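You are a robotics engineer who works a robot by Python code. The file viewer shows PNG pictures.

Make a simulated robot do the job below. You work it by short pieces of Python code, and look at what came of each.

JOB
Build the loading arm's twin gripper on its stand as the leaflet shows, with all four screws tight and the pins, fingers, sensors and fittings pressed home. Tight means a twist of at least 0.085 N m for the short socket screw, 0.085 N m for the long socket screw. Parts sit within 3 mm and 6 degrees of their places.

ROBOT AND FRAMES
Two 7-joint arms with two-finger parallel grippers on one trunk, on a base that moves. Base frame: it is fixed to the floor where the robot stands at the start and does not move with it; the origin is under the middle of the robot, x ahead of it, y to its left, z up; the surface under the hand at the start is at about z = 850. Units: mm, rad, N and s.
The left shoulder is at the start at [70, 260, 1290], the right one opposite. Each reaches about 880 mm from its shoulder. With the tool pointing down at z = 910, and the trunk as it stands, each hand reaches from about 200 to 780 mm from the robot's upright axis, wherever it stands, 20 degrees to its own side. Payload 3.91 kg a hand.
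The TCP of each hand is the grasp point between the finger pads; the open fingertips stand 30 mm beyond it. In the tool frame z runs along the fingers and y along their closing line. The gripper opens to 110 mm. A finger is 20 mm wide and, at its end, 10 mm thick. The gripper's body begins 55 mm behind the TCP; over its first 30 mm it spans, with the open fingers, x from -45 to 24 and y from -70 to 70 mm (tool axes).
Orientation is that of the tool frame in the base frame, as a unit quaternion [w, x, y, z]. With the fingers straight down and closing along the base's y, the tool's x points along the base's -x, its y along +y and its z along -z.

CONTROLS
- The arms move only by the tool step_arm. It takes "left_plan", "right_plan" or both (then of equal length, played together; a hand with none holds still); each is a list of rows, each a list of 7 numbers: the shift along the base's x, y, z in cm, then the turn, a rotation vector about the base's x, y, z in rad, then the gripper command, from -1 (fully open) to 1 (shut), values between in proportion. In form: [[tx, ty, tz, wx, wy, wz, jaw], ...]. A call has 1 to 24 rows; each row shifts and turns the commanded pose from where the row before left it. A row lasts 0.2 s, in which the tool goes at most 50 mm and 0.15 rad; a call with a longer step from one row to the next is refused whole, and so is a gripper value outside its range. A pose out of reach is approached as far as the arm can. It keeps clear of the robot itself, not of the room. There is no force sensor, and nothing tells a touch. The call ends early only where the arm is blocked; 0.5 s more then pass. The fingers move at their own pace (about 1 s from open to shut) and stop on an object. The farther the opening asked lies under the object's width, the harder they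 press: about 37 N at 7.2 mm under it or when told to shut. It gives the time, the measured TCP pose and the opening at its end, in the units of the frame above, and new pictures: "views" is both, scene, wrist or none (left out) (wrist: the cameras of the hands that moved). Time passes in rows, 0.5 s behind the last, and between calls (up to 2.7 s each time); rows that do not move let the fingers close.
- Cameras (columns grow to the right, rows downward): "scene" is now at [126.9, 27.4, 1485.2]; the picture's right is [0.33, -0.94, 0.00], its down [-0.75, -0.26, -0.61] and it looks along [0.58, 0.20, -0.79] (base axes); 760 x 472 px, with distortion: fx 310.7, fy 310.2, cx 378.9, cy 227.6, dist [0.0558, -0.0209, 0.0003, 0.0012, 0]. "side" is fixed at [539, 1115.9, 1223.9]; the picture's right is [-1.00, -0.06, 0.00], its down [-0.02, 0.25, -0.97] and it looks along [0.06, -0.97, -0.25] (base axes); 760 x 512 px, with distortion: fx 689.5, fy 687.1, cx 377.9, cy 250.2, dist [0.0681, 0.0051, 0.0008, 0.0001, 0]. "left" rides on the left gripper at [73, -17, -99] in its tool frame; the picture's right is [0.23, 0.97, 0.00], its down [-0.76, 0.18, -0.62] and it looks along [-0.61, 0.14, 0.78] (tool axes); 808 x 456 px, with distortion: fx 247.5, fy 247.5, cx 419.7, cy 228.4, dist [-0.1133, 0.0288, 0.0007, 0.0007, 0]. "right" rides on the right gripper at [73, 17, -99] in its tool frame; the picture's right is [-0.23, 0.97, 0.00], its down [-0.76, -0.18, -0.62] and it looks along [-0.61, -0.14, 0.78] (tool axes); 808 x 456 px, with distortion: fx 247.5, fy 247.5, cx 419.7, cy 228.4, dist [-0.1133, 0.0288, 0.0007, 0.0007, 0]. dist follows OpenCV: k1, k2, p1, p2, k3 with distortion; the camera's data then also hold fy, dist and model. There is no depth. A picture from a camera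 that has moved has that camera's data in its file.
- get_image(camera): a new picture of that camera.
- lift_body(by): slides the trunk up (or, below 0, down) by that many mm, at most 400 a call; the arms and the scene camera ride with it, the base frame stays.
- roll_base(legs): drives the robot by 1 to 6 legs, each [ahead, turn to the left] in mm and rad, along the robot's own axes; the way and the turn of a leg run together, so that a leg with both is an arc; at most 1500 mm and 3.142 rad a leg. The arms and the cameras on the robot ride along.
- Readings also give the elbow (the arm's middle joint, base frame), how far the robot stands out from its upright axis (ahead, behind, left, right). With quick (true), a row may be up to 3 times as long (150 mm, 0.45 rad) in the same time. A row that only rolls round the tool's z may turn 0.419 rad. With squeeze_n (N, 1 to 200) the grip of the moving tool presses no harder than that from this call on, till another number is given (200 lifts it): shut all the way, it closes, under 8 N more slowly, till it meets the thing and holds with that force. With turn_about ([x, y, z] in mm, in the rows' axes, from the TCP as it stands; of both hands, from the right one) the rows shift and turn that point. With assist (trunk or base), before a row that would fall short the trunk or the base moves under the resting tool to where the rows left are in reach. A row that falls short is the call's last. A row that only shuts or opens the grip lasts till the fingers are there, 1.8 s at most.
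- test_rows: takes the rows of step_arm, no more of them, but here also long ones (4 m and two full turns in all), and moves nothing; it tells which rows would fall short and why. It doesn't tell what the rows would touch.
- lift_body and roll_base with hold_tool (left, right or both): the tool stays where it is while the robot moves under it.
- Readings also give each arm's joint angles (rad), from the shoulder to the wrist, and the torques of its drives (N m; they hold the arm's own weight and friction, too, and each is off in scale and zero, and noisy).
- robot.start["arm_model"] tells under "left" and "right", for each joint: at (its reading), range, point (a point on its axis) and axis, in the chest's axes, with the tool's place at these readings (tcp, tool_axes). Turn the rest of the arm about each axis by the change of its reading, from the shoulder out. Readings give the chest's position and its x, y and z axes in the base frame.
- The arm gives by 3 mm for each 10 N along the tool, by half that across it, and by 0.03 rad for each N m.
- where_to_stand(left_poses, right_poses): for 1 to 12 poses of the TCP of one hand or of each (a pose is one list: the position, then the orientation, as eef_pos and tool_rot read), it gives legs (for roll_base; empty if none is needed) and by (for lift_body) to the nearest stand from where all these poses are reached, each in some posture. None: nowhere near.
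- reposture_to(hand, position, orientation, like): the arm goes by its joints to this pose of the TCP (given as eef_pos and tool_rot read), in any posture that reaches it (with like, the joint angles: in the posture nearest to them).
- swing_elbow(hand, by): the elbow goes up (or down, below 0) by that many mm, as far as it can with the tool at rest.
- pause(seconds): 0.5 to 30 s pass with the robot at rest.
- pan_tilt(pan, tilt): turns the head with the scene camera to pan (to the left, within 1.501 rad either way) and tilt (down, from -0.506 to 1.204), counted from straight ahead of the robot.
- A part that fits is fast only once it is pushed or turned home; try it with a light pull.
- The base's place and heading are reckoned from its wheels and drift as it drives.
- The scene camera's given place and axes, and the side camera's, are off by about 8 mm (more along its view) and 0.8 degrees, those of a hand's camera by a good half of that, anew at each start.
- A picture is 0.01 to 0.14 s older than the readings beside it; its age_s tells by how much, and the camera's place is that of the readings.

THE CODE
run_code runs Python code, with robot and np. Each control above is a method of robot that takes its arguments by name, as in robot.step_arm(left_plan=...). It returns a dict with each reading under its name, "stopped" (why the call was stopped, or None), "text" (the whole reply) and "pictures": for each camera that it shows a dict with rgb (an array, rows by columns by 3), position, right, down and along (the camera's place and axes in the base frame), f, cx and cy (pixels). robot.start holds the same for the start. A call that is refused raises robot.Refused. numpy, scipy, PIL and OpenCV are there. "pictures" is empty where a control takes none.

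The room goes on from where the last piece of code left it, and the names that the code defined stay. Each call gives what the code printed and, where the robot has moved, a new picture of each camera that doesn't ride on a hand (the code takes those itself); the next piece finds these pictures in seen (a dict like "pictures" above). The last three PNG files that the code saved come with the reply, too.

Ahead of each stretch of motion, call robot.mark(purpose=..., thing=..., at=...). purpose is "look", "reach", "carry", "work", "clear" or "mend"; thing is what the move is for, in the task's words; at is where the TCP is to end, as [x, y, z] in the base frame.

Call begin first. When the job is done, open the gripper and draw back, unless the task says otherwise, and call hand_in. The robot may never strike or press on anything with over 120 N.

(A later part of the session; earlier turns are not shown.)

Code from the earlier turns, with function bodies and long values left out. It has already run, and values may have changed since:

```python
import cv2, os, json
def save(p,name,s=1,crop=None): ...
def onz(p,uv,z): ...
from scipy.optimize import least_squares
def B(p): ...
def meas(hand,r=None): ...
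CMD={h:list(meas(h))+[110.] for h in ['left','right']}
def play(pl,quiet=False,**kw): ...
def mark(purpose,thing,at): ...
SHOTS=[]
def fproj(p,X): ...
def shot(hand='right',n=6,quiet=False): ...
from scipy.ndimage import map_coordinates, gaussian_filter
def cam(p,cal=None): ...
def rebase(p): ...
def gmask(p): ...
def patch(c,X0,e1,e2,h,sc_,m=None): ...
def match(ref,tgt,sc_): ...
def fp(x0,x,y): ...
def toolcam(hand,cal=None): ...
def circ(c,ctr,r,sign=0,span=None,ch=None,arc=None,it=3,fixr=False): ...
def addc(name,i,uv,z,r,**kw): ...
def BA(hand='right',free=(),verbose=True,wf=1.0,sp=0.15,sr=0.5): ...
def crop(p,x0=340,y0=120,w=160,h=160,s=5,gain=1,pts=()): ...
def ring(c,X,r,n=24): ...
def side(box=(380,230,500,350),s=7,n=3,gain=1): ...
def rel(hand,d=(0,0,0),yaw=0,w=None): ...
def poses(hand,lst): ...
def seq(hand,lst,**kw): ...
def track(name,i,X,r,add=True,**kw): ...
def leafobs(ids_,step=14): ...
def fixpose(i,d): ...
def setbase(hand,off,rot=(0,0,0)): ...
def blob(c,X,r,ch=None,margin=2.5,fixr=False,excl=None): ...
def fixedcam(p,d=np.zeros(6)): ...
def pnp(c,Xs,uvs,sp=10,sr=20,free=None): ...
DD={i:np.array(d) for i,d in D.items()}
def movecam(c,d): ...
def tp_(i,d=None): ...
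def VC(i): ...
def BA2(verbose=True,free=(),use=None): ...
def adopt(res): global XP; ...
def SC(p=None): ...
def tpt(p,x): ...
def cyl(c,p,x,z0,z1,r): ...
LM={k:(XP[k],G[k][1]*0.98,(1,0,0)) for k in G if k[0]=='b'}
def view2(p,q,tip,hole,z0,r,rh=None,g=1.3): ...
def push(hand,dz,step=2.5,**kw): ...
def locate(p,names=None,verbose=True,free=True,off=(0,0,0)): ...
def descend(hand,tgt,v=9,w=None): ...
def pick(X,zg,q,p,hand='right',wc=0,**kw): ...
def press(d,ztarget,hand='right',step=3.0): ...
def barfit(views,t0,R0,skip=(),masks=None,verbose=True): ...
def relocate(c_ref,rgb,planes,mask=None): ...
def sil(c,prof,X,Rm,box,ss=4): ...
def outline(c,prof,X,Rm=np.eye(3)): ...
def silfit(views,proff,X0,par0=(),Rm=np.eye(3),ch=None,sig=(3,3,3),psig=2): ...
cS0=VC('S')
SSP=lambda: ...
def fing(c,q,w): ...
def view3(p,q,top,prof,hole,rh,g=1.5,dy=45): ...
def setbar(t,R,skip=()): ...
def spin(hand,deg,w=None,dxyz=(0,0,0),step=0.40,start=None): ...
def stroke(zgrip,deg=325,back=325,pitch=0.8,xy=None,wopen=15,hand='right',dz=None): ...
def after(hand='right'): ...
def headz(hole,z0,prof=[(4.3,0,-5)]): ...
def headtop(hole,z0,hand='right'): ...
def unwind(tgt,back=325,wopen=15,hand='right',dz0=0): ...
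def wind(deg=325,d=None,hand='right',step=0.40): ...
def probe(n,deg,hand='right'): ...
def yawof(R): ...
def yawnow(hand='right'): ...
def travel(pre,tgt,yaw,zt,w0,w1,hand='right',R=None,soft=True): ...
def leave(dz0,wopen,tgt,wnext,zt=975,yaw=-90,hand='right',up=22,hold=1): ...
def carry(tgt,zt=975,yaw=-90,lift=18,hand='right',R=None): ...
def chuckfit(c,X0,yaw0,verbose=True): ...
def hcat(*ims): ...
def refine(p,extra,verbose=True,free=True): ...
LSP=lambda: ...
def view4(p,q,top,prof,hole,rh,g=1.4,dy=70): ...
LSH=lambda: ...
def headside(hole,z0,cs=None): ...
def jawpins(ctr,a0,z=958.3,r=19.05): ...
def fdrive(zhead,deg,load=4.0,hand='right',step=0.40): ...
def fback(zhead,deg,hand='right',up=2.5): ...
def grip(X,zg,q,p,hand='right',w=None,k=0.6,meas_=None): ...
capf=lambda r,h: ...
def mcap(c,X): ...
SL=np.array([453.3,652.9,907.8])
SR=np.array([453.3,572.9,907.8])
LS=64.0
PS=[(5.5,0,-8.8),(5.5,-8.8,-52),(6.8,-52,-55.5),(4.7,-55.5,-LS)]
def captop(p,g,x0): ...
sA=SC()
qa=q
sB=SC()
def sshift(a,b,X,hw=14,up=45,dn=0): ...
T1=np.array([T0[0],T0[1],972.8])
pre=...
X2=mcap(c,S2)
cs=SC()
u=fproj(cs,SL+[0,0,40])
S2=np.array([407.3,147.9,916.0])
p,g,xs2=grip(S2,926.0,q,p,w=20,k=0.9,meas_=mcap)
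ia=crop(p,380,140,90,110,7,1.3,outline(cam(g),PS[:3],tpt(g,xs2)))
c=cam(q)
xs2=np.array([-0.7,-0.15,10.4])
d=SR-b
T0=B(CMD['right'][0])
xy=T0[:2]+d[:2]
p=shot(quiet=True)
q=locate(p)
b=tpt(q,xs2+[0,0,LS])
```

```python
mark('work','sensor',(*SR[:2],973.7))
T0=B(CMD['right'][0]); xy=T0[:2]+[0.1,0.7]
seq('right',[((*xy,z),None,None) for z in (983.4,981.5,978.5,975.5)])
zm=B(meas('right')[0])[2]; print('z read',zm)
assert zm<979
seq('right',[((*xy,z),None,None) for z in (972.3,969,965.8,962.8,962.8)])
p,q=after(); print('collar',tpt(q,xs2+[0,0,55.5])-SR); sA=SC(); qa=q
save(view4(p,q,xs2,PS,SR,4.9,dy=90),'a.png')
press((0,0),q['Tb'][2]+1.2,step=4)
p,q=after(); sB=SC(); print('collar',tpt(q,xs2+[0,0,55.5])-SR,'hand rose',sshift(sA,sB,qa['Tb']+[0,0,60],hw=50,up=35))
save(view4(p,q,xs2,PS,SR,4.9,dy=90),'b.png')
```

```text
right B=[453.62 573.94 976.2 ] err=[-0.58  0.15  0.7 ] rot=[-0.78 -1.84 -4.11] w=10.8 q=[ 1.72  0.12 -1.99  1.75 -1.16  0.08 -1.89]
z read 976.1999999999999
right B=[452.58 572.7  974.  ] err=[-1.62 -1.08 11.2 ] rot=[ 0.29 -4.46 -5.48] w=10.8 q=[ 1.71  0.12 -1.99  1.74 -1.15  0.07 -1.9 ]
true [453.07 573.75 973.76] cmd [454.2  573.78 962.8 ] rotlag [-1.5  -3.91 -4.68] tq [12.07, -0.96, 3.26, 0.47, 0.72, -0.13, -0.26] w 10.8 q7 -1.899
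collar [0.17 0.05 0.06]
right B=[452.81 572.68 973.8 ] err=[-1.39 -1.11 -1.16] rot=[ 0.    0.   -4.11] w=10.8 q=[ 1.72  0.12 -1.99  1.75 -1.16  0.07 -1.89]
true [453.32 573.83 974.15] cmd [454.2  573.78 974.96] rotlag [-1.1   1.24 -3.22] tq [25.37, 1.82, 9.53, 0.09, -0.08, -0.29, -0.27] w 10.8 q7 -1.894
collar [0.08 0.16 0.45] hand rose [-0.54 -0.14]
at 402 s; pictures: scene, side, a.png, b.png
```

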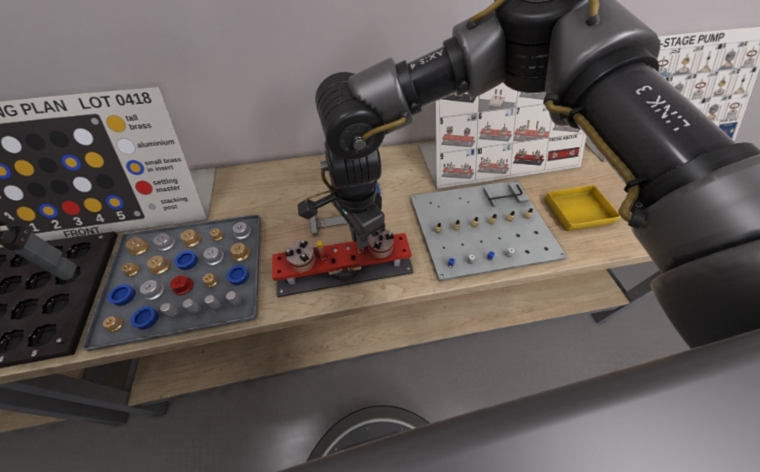

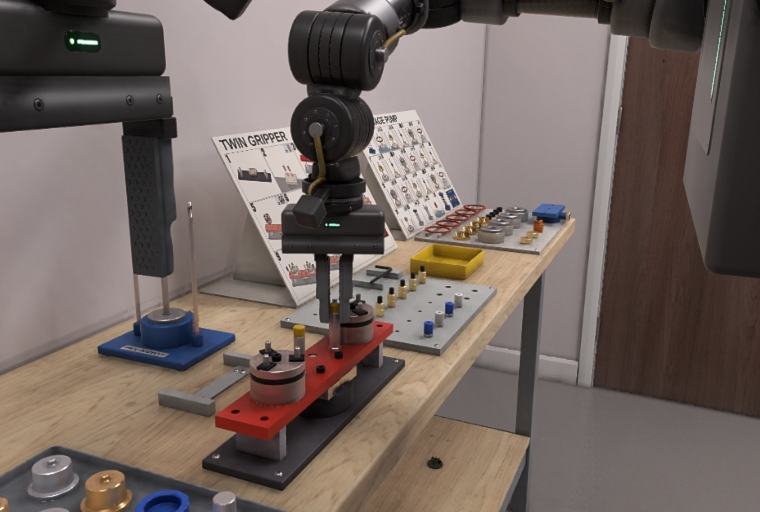

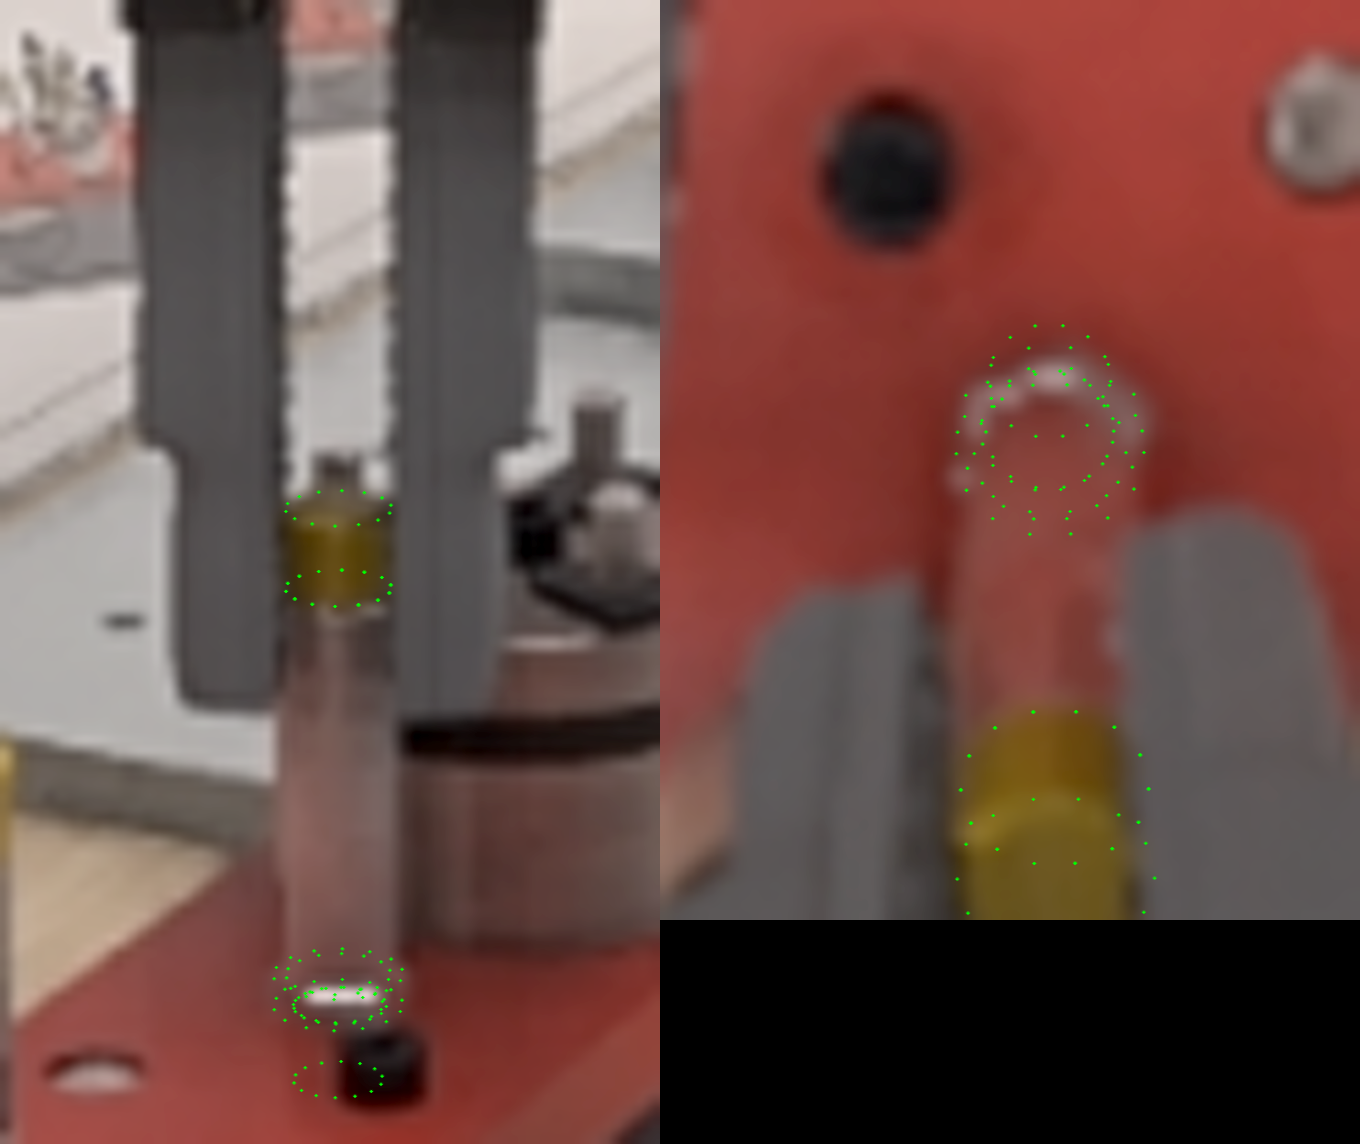

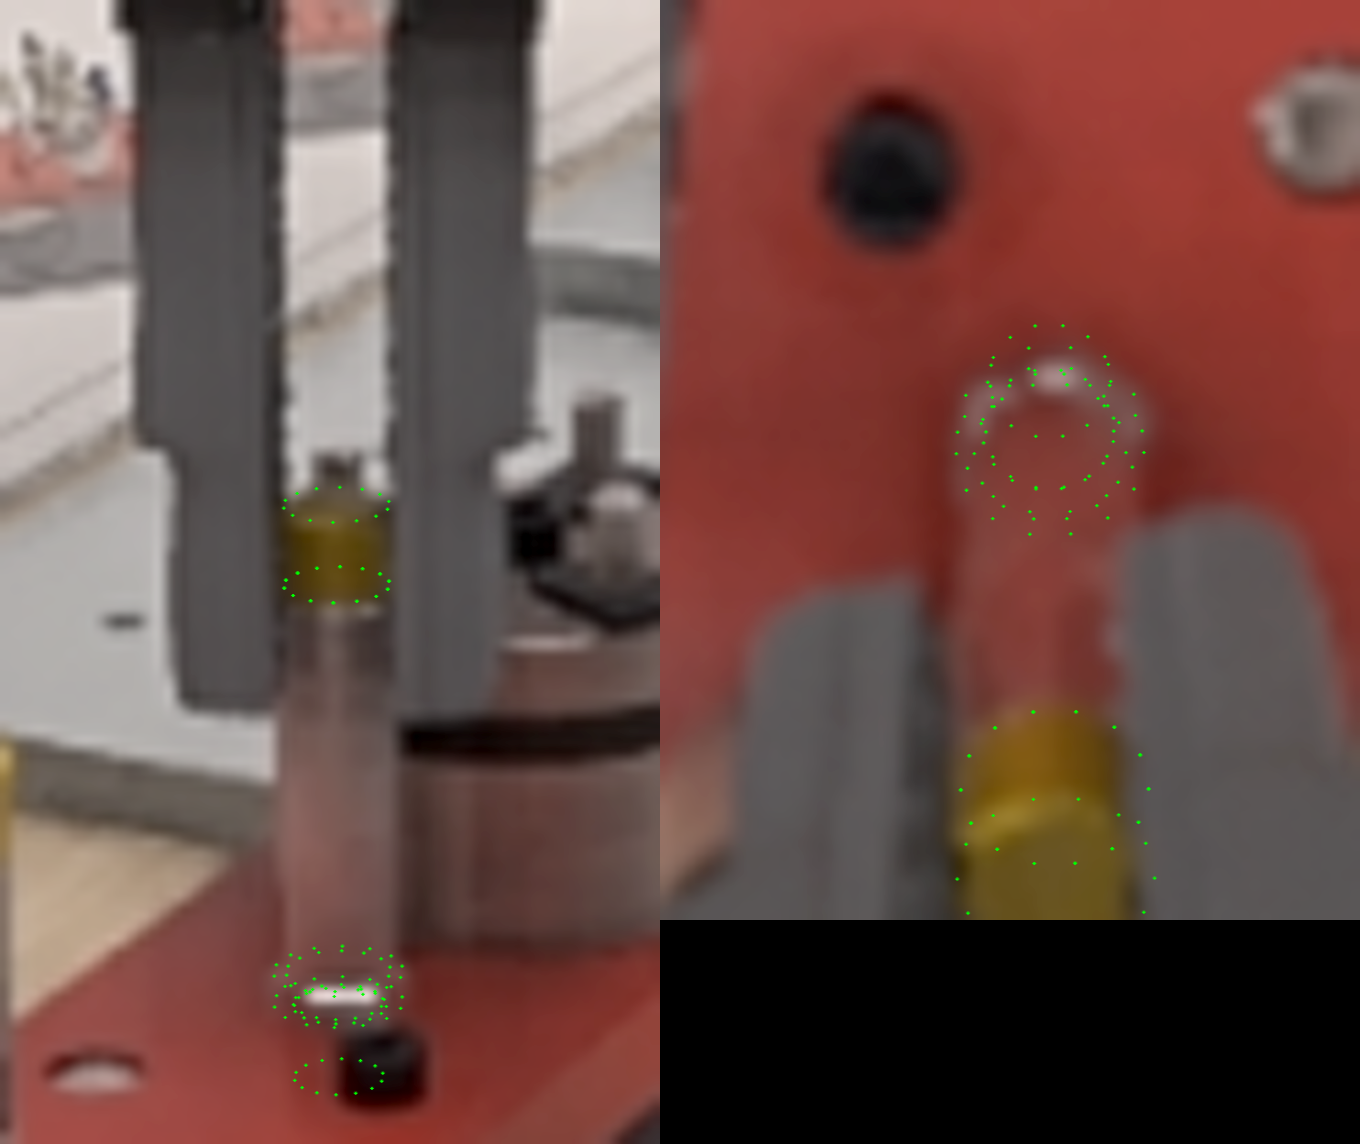

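```python
LM.pop('m_sr',None)
ids=[s['id'] for s in SHOTS if s['hand']=='right' and s['Tb'][1]>450 and s['id'] in DD and s['id']>=66]
print([(i,SHOTS[i]['Tb'].round(0).tolist(),round(yawof(SHOTS[i]['R'])),SHOTS[i]['w']) for i in ids])
cs=sB
PL=jawpins((453.1,696.6),90,956.8,19.5); PR=jawpins((453.9,529.3),270,956.8,19.5)
def pinov(c_,pins,ctr,hw=45,hh=40,s=7):
    u=fproj(c_,ctr); x0=max(0,int(u[0])-hw); y0=max(0,int(u[1])-hh)
    return crop(c_,x0,y0,2*hw,2*hh,s,1.4,sum([outline(c_,[(3.0,0,946.9-x[2])],x) for x in pins],[]))
save(hcat(pinov(cs,PL,(453,697,950),30,20,12),pinov(cs,PR,(453,529,950),30,20,12)),'a.png')
save(hcat(pinov(VC(107),PL,(453,694,950)),pinov(VC(108),PL,(453,694,950))),'b.png')
```

```text
[(66, [453.0, 695.0, 966.0], -90, 53.7), (67, [453.0, 695.0, 955.0], -90, 53.7), (70, [454.0, 528.0, 966.0], -90, 53.7), (71, [455.0, 530.0, 955.0], -90, 53.7), (74, [453.0, 529.0, 1025.0], -60, 8.6), (75, [453.0, 528.0, 980.0], -60, 8.6), (76, [453.0, 530.0, 990.0], -60, 12.0), (77, [452.0, 530.0, 984.0], 30, 0.0), (78, [452.0, 530.0, 986.0], -45, 0.0), (79, [452.0, 530.0, 983.0], 30, 0.0), (80, [453.0, 529.0, 982.0], 30, 0.0), (81, [454.0, 530.0, 981.0], 30, 0.0), (82, [454.0, 529.0, 980.0], 30, 0.0), (83, [452.0, 529.0, 981.0], 30, 0.0), (84, [451.0, 529.0, 981.0], 30, 0.0), (85, [454.0, 530.0, 978.0], -46, 11.0), (86, [454.0, 530.0, 976.0], -46, 7.7), (87, [454.0, 527.0, 977.0], -78, 8.4), (91, [454.0, 696.0, 1027.0], -60, 9.0), (92, [454.0, 697.0, 980.0], -60, 9.0), (93, [452.0, 696.0, 990.0], -60, 11.8), (94, [452.0, 696.0, 985.0], 32, 0.0), (95, [453.0, 697.0, 983.0], 32, 0.0), (96, [454.0, 696.0, 982.0], 32, 0.0), (97, [453.0, 697.0, 981.0], 32, 0.0), (98, [454.0, 698.0, 981.0], 32, 0.0), (99, [454.0, 696.0, 980.0], 32, 0.0), (100, [452.0, 697.0, 979.0], 32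, 0.0), (101, [454.0, 696.0, 990.0], 74, 11.0), (102, [452.0, 696.0, 978.0], 74, 10.9), (103, [452.0, 697.0, 977.0], 42, 8.6), (107, [453.0, 654.0, 1010.0], -66, 10.7), (108, [453.0, 654.0, 985.0], -66, 10.7), (109, [452.0, 653.0, 974.0], -66, 10.7), (110, [452.0, 656.0, 973.0], -66, 10.7), (111, [452.0, 653.0, 977.0], -66, 10.7), (112, [452.0, 654.0, 986.0], -66, 10.7), (113, [454.0, 655.0, 973.0], -66, 10.7), (114, [452.0, 654.0, 973.0], -66, 10.7), (118, [452.0, 573.0, 991.0], -66, 10.8), (119, [453.0, 573.0, 985.0], -66, 10.8), (120, [453.0, 573.0, 973.0], -66, 10.8), (121, [453.0, 573.0, 974.0], -66, 10.8)]
at 402 s; pictures: a.png, b.png
```

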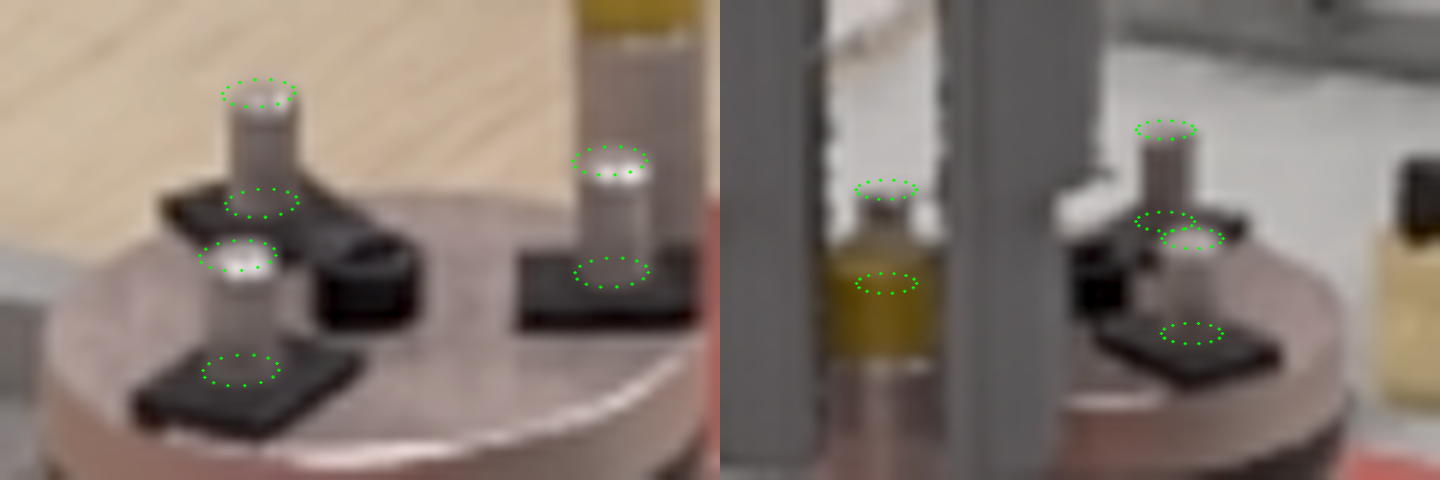

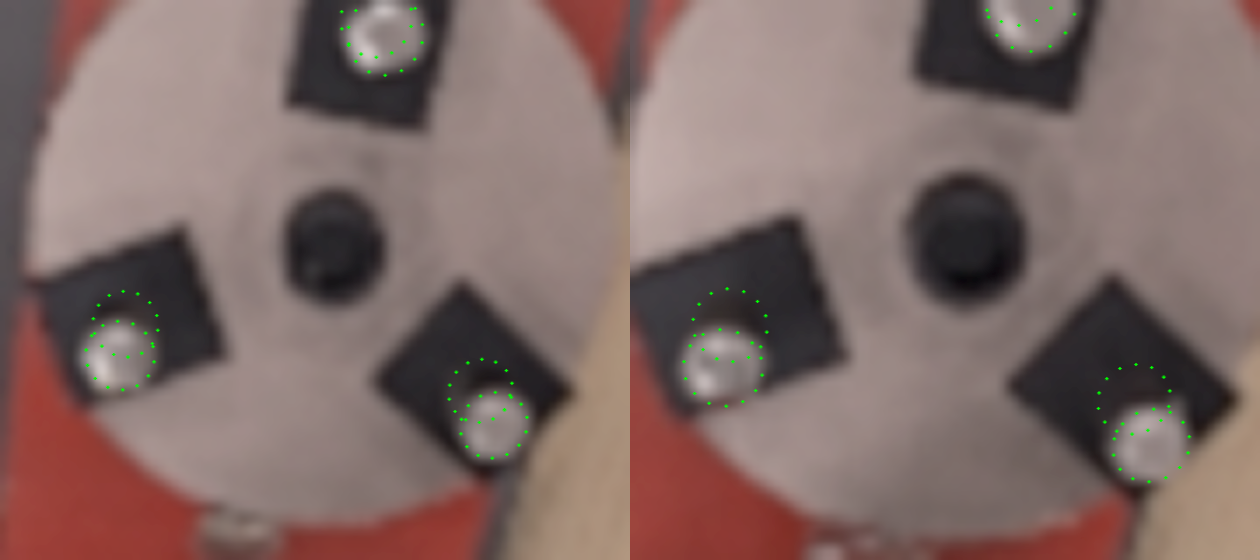

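```python
def tripin(X0,ids,r=3.0):
    X=np.array(X0,float)
    for it in range(2):
        ob=[]
        for i in ids:
            c_=VC(i); u=fproj(c_,X); m=gmask(SHOTS[i])
            if not(10<u[0]<798 and 10<u[1]<446) or not m[int(u[1]),int(u[0])]: continue
            b=blob(c_,X,r,margin=1.8)
            if b and np.linalg.norm(b[0]-X)<1.6 and abs(b[1]-r)<0.45 and b[2]<0.22: ob.append((i,c_,fproj(c_,b[0])))
        if len(ob)<1: return X,[]
        s=least_squares(lambda x:np.r_[np.concatenate([fproj(c_,x)-u for i,c_,u in ob])/0.3,(x[2]-956.5)/1.0],X,loss='soft_l1'); X=s.x
    return X,[(i,(onz(c_,u[None],X[2])[0]-X)[:2].round(1).tolist()) for i,c_,u in ob]
for x in PL: print(tripin(x,list(range(91,104))+list(range(107,115))))
for x in PR: print(tripin(x,list(range(74,88))+list(range(118,122))))
```

```text
(array([452.93, 715.91, 956.34]), [(91, [-0.0, 0.1]), (107, [-0.1, 0.0]), (108, [0.1, -0.0]), (109, [0.0, -0.0]), (110, [0.0, 0.0]), (111, [0.0, 0.0]), (112, [0.1, 0.1]), (113, [-0.2, -0.1]), (114, [-0.0, -0.1])])
(array([435.76, 686.61, 956.3 ]), [(95, [-0.3, -0.1]), (96, [-0.3, 0.3]), (98, [0.2, 0.1]), (107, [0.0, -0.2]), (108, [0.2, 0.2]), (109, [0.1, -0.1]), (110, [0.1, -0.1]), (112, [0.1, 0.3]), (113, [-0.2, -0.1]), (114, [-0.1, -0.1])])
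(array([470.07, 686.74, 956.5 ]), [(107, [-0.0, -0.0])])
(array([453.9, 509.8, 956.8]), [])
(array([469.4 , 540.13, 958.48]), [(74, [-0.4, -0.0]), (78, [0.2, -0.0])])
(array([436.12, 538.94, 956.52]), [(77, [0.0, -0.4]), (78, [0.1, -0.0]), (79, [1.6, 1.6]), (81, [-0.2, -0.1])])
at 402 s; pictures: none, as the robot has not moved
```

```python
PA=np.array([452.93,715.91,956.4]); PB=np.array([435.8,686.6,956.4]); PC=np.array([470.07,686.7,956.4])
def letgo(thing,zn,wopen,up):
    T0=B(CMD['right'][0]); T1=np.array([T0[0],T0[1],zn]); mark('clear',thing,T1+[0,0,up])
    return poses('right',[(T1,None,0),(T1,None,wopen),(None,None,wopen),(T1+[0,0,up*0.27],None,wopen),(T1+[0,0,up*0.62],None,wopen),(T1+[0,0,up],None,wopen)])
pre=letgo('sensor',973.3,17,28)
F=[np.array([501.8,377.7-46*k,891.5]) for k in range(6)]
mark('reach','finger',F[0]+[0,0,7])
travel(pre,F[0]+[0.8,0.3,38],-66,1003,17,24)
p=shot(quiet=True); q=locate(p); c=cam(q)
PF=[(4,0,-11),(7,-11,-30.8)]
save(crop(p,360,130,130,120,7,1.2,outline(c,PF,F[0])+outline(c,PF,F[1])),'a.png')
cs=SC(); u=fproj(cs,F[1]); save(crop(cs,int(u[0])-35,int(u[1])-30,80,70,12,1.2,sum([outline(cs,PF,x) for x in F[:3]],[])),'b.png')
```

```text
right B=[501.19 376.31 930.4 ] err=[-1.41 -1.69  0.9 ] rot=[ 0.    0.   -4.11] w=24.0 q=[ 1.69  0.54 -2.15  1.72 -1.04  0.02 -2.35]
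  true [501.84 377.38 930.72] true-cmd [-0.76 -0.62  1.22] corr [-0.57  0.99 -0.34  0.3  -0.28 -0.55] n 7  rms 0.16
at 406 s; pictures: scene, side, a.png, b.png
```

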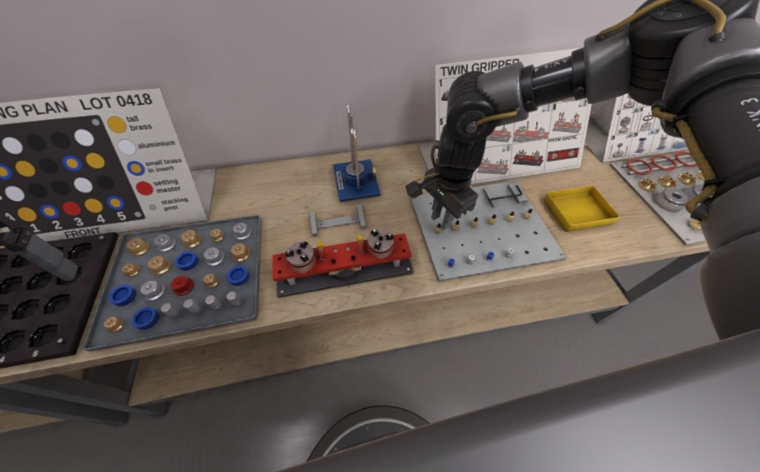

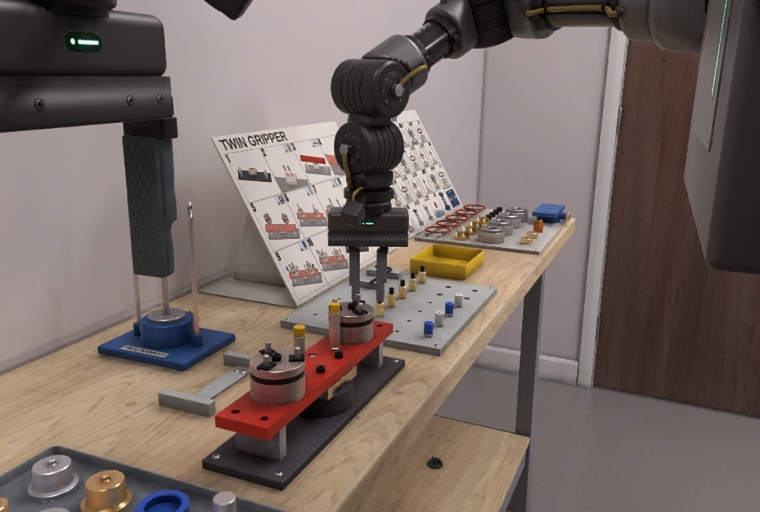

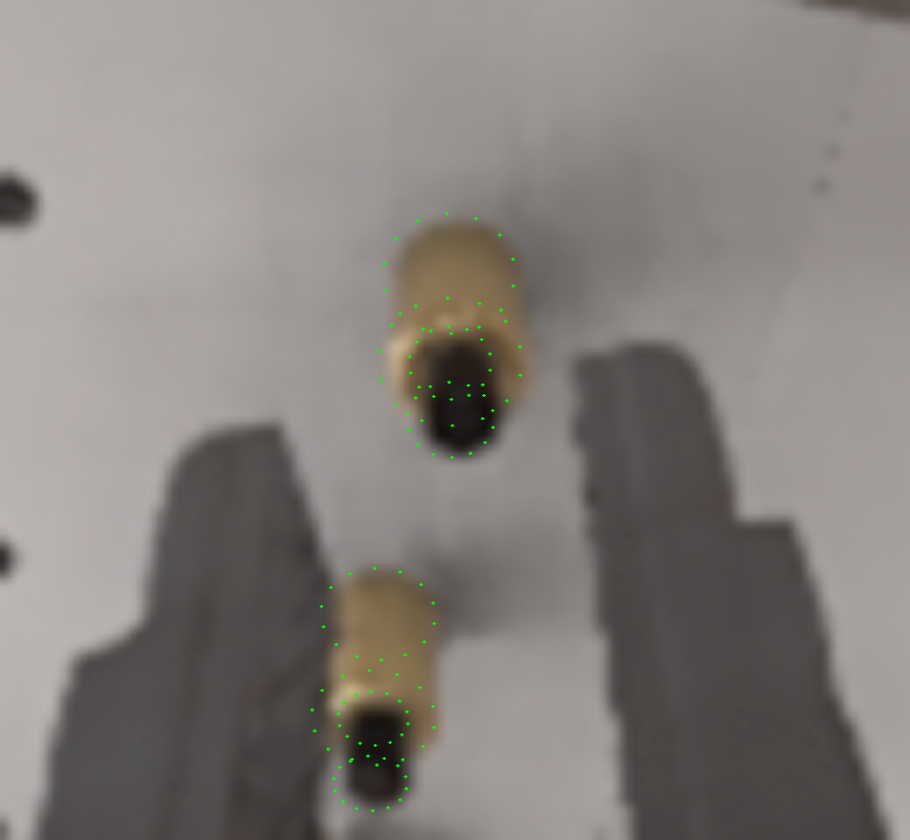

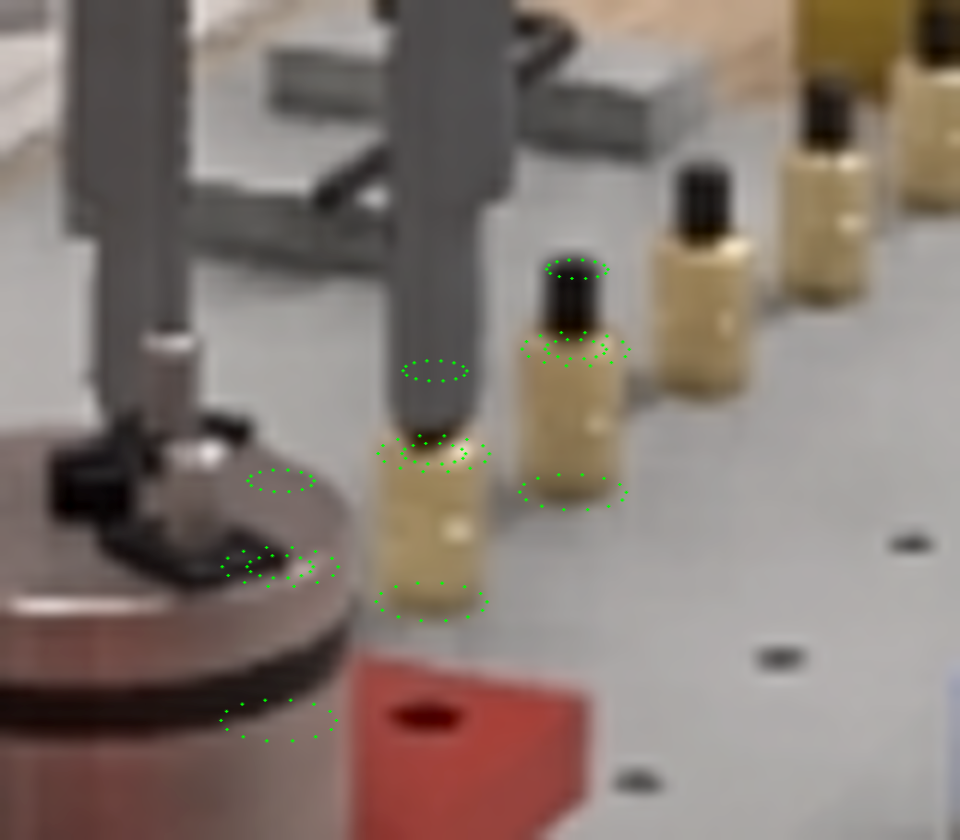

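```python
def fit2(views,parts,X0,par0=(),Rm=np.eye(3),sig=(3,3,3),psig=2,pad=3):
    """parts(*par) -> list of profiles, the later drawn over the earlier; colour channels grey and red-blue"""
    X0=np.array(X0,float); dat=[]
    for c in views:
        prof=sum(parts(*par0),[]); uv=np.vstack(outline(c,prof,X0,Rm)); box=np.r_[np.floor(uv.min(0))-pad-1,np.ceil(uv.max(0))+pad+2].astype(int)
        I=c['rgb'][box[1]:box[3],box[0]:box[2]].astype(float); I=np.stack([0.5*I.mean(2),I[...,0]-I[...,2],I[...,0]-I[...,1]],-1)
        s0=sil(c,prof,X0,Rm,box); keep=cv2.dilate((s0>0.5).astype(np.uint8),np.ones((2*pad+1,2*pad+1)))>0
        if 'mask' in c: keep&=c['mask'][box[1]:box[3],box[0]:box[2]]>0
        yy,xx=np.mgrid[:I.shape[0],:I.shape[1]]; dat.append((c,box,I[keep],keep,xx[keep],yy[keep]))
    def f(x):
        out=[]
        for c,box,I,keep,xx,yy in dat:
            cols=[]; rest=np.ones(len(xx))
            for pr in parts(*(np.array(par0)+x[3:]))[::-1]:
                s=sil(c,pr,X0+x[:3],Rm,box)[keep]; cols.append(s*rest); rest=rest*(1-s)
            A=np.c_[np.array(cols).T,rest,rest*xx,rest*yy]; out.append((A@np.linalg.lstsq(A,I,rcond=None)[0]-I).ravel()/5)
        return np.concatenate(out+[x[:3]/np.array(sig),x[3:]/psig])
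    x=np.zeros(3+len(par0))
    for it in range(10):
        r0=f(x); J=np.array([(f(x+0.15*e)-f(x-0.15*e))/0.3 for e in np.eye(len(x))]).T; w=1/(1+(r0/2)**2)**0.5
        dx=-np.linalg.lstsq(J*w[:,None],r0*w,rcond=None)[0]; x+=np.clip(dx,-1,1)
        if np.abs(dx).max()<0.02: break
    return X0+x[:3],np.array(par0)+x[3:],np.sqrt(np.mean(r0**2))*5
fparts=lambda rt,ht,rb,hb:[[(rb,-ht,-ht-hb)],[(rt,0,-ht)]]
for k,ids_ in ((2,(88,89,104)),(3,(88,89,104,115)),(4,(104,105,115,116)),(5,(104,105,115,116))):
    vs=[dict(VC(i),mask=gmask(SHOTS[i])) for i in ids_]
    vs=[v for v in vs if (lambda u:20<u[0]<788 and 30<u[1]<430 and v['mask'][int(u[1]),int(u[0])])(fproj(v,F[k]))]+[cS0]
    print(k,len(vs),fit2(vs,fparts,F[k]+[0.5,0,0.5],(3.4,11,6.5,20)))
print(fit2([dict(c,mask=gmask(p))],fparts,F[0]+[0.5,0,0.5],(3.4,11,6.5,20),sig=(3,3,0.05)))
```

```text
2 4 (array([502.79, 285.87, 891.37]), array([ 3.62,  8.9 ,  6.59, 19.67]), np.float64(5.698131779947698))
3 5 (array([502.56, 239.89, 891.64]), array([ 3.61,  8.97,  6.52, 20.01]), np.float64(5.633788663902505))
4 5 (array([502.48, 193.98, 891.6 ]), array([ 3.58,  9.03,  6.53, 19.95]), np.float64(5.852332331857496))
5 5 (array([502.39, 148.05, 891.71]), array([ 3.46,  8.9 ,  6.49, 20.46]), np.float64(5.780627387778736))
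(array([502.78, 377.98, 892.  ]), array([ 3.53,  9.57,  6.56, 19.36]), np.float64(4.623810302000592))
at 406 s; pictures: none, as the robot has not moved
```

```python
FP=(3.55,10.0,6.52,20.9); PF=[(3.55,0,-10),(6.5,-10,-31)]
F=[np.array([502.8-0.08*k,377.8-46*k,891.7]) for k in range(6)]
def mfin(c,X):
    Xn,_,e=fit2([c],lambda:fparts(*FP),X,(),sig=(3,3,0.05),pad=2); print('  finger',Xn,'rms %.1f'%e); return Xn
mark('reach','finger',(*F[0][:2],899))
p,g,xf=grip(F[0],899.0,q,p,w=22,k=0.8,meas_=mfin); pg=p
ia=crop(p,380,140,90,110,7,1.3,outline(cam(g),PF,tpt(g,xf)))
assert 12<p['w']<13.6
mark('carry','finger',(*PC[:2],986))
carry(PC+[0.7,-0.3,38.3+11],zt=1016,yaw=-66,lift=20)
LM['pA']=(PA,3.0,None); LM['pB']=(PB,3.0,None); LM['pC']=(PC,3.0,None)
p=shot(quiet=True); q=locate(p); c=cam(q); xf[1]=0
b=tpt(q,xf+[0,0,31]); print('bottom',b,b-PC)
save(ia,'b.png'); save(view4(p,q,xf,PF,PC,3.0,dy=60),'a.png')
```

```text
finger [502.83 377.66 891.63] rms 5.9
  before shutting, off by [-0.43  0.77 -0.41]
  true [503.34 376.92 899.09] true-cmd [-0.5  -0.61  0.66] corr [ 0.05 -0.04  0.39 -0.31  1.18  1.41] n 8  rms 0.17
  part in tool [ 0.83 -0.19  7.46] w 12.3
right B=[ 468.61  686.11 1004.9 ] err=[-2.16 -0.29 -0.8 ] rot=[ 4.46  0.29 -2.65] w=12.2 q=[ 1.75 -0.16 -1.95  1.4  -1.19  0.24 -1.93]
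  true [ 469.01  685.95 1005.02] true-cmd [-1.76 -0.45 -0.68] corr [-0.08 -0.66  1.23 -0.19  0.33  0.19] n 2 ['m_lf', 'm_ln'] rms 0.03
bottom [468.65 686.96 966.57] [-1.42  0.26 10.17]
at 411 s; pictures: scene, side, b.png, a.png
```

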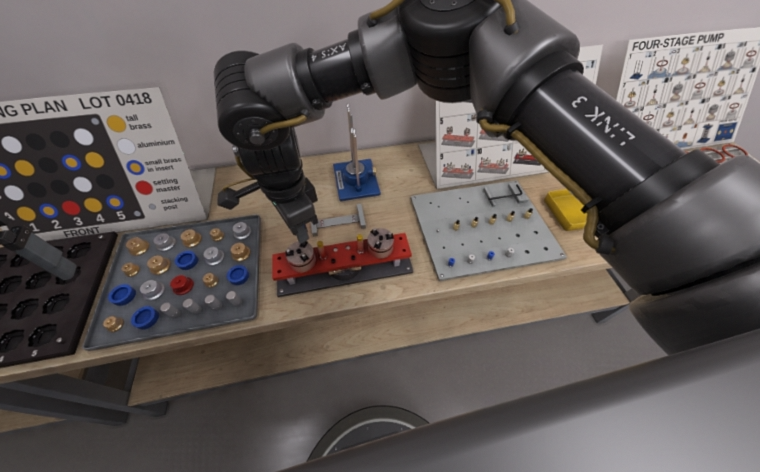

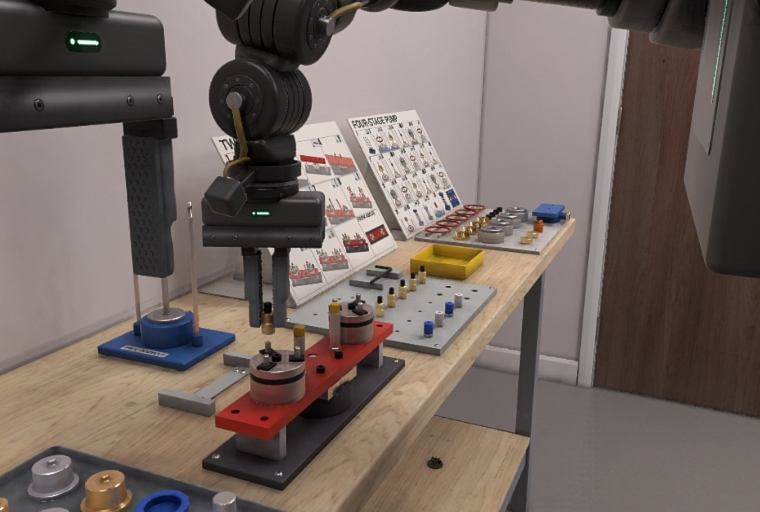

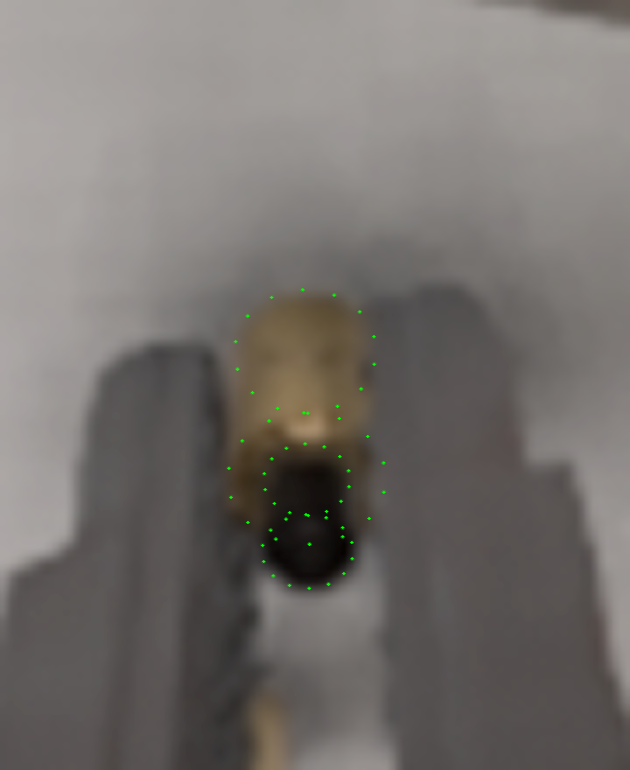

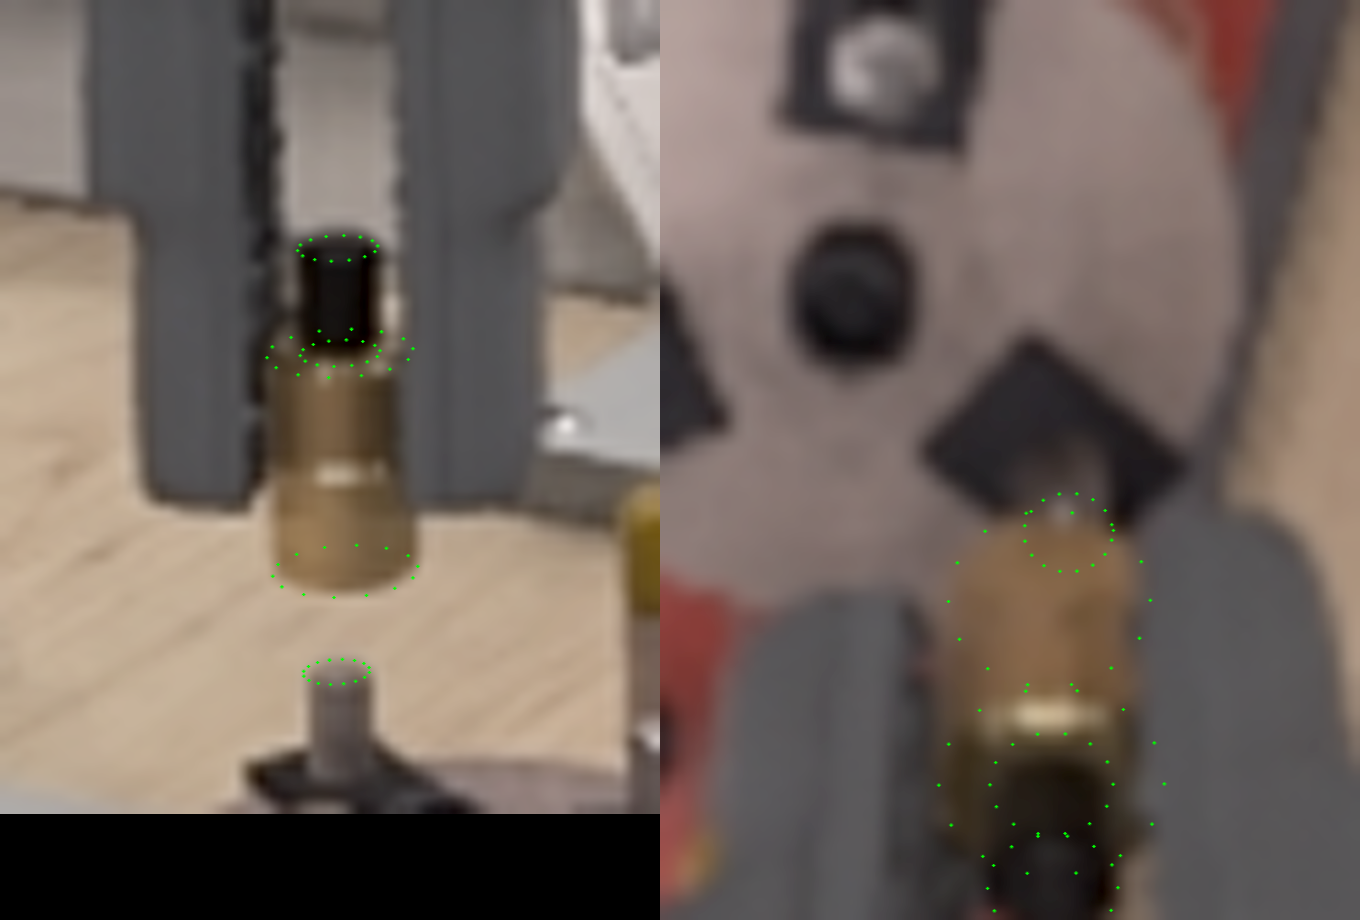

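```python
HF=30.7; PF=[(3.55,0,-9.5),(6.5,-9.5,-HF)]
def lower(q,x,L,tgt,gap=1.6,bias=(0,0)):
    d=tgt-tpt(q,x+[0,0,L]); T0=B(CMD['right'][0]); xy=T0[:2]+d[:2]+bias; dz=d[2]+gap
    n=max(2,int(np.ceil(abs(dz)/4))); seq('right',[((*xy,T0[2]+dz*(1-(1-(k+1)/n)**1.5)),None,None) for k in range(n)],quiet=True)
    p=shot(quiet=True); q=locate(p); print('  offset',tpt(q,x+[0,0,L])-tgt); return p,q
LM.pop('pC')
p,q=lower(q,xf,HF,PC,bias=(-0.15,0))
save(view4(p,q,xf,PF,PC,3.0,dy=60),'a.png')
```

```text
true [471.74 685.33 997.09] true-cmd [-0.3  -0.8   0.26] corr [-1.35 -0.54  0.36 -0.19  0.34  0.64] n 2 ['m_lf', 'm_ln'] rms 0.09
  offset [ 1.31 -0.42  2.54]
at 412 s; pictures: scene, side, a.png
```

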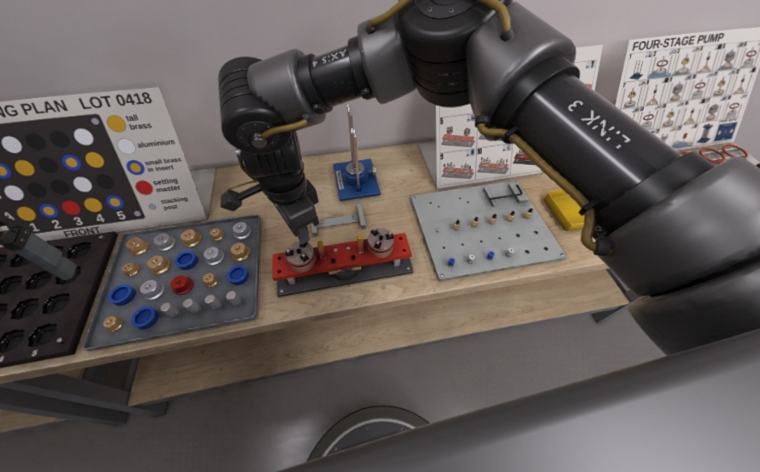

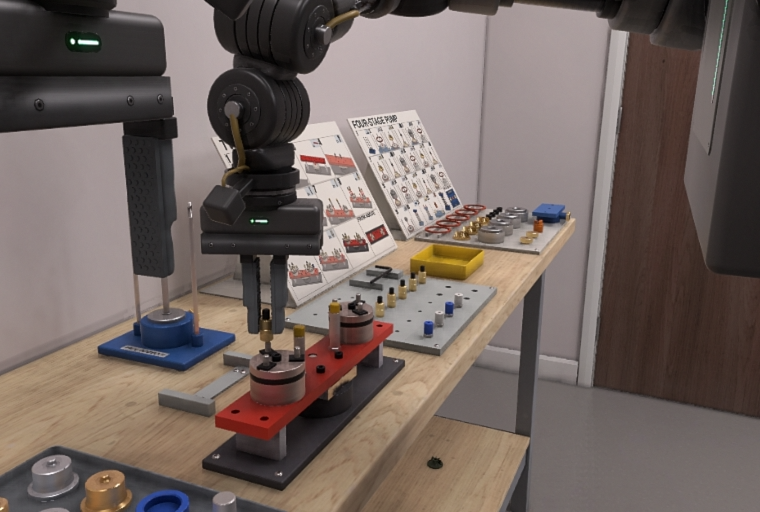

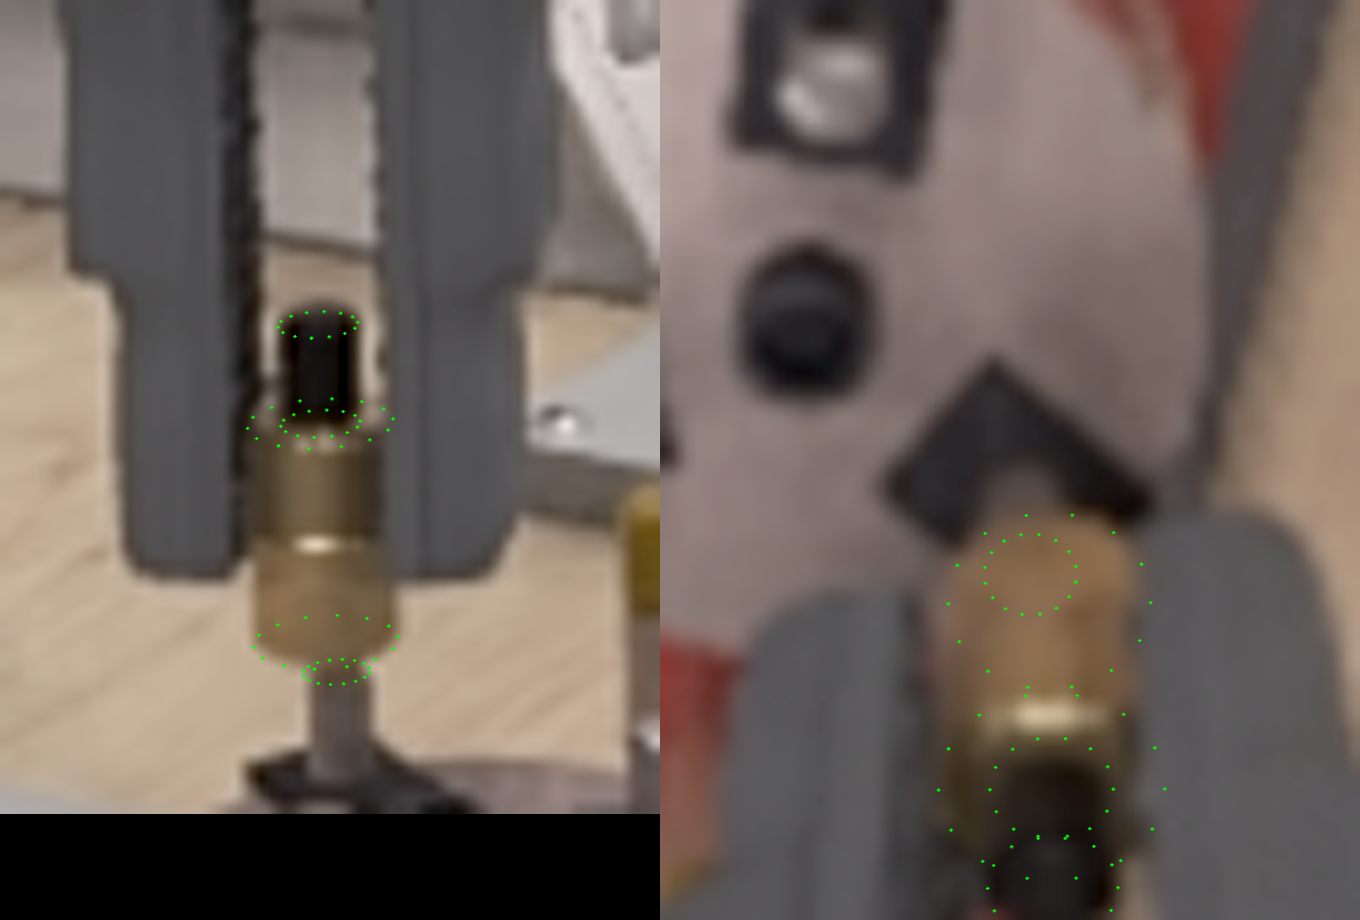

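```python
seq('right',[rel('right',(-1.25,0.4,-1.0))],quiet=True)
p=shot(quiet=True); q=locate(p); print('  offset',tpt(q,xf+[0,0,HF])-PC)
save(view4(p,q,xf,PF,PC,3.0,dy=60),'a.png')
```

```text
true [470.04 685.68 996.11] true-cmd [-0.75 -0.86  0.28] corr [ 0.12 -0.34 -0.42 -0.11  1.12  1.34] n 3 ['m_lf', 'm_ln', 'pB'] rms 0.12
  offset [-0.36  0.04  1.56]
at 413 s; pictures: scene, side, a.png
```

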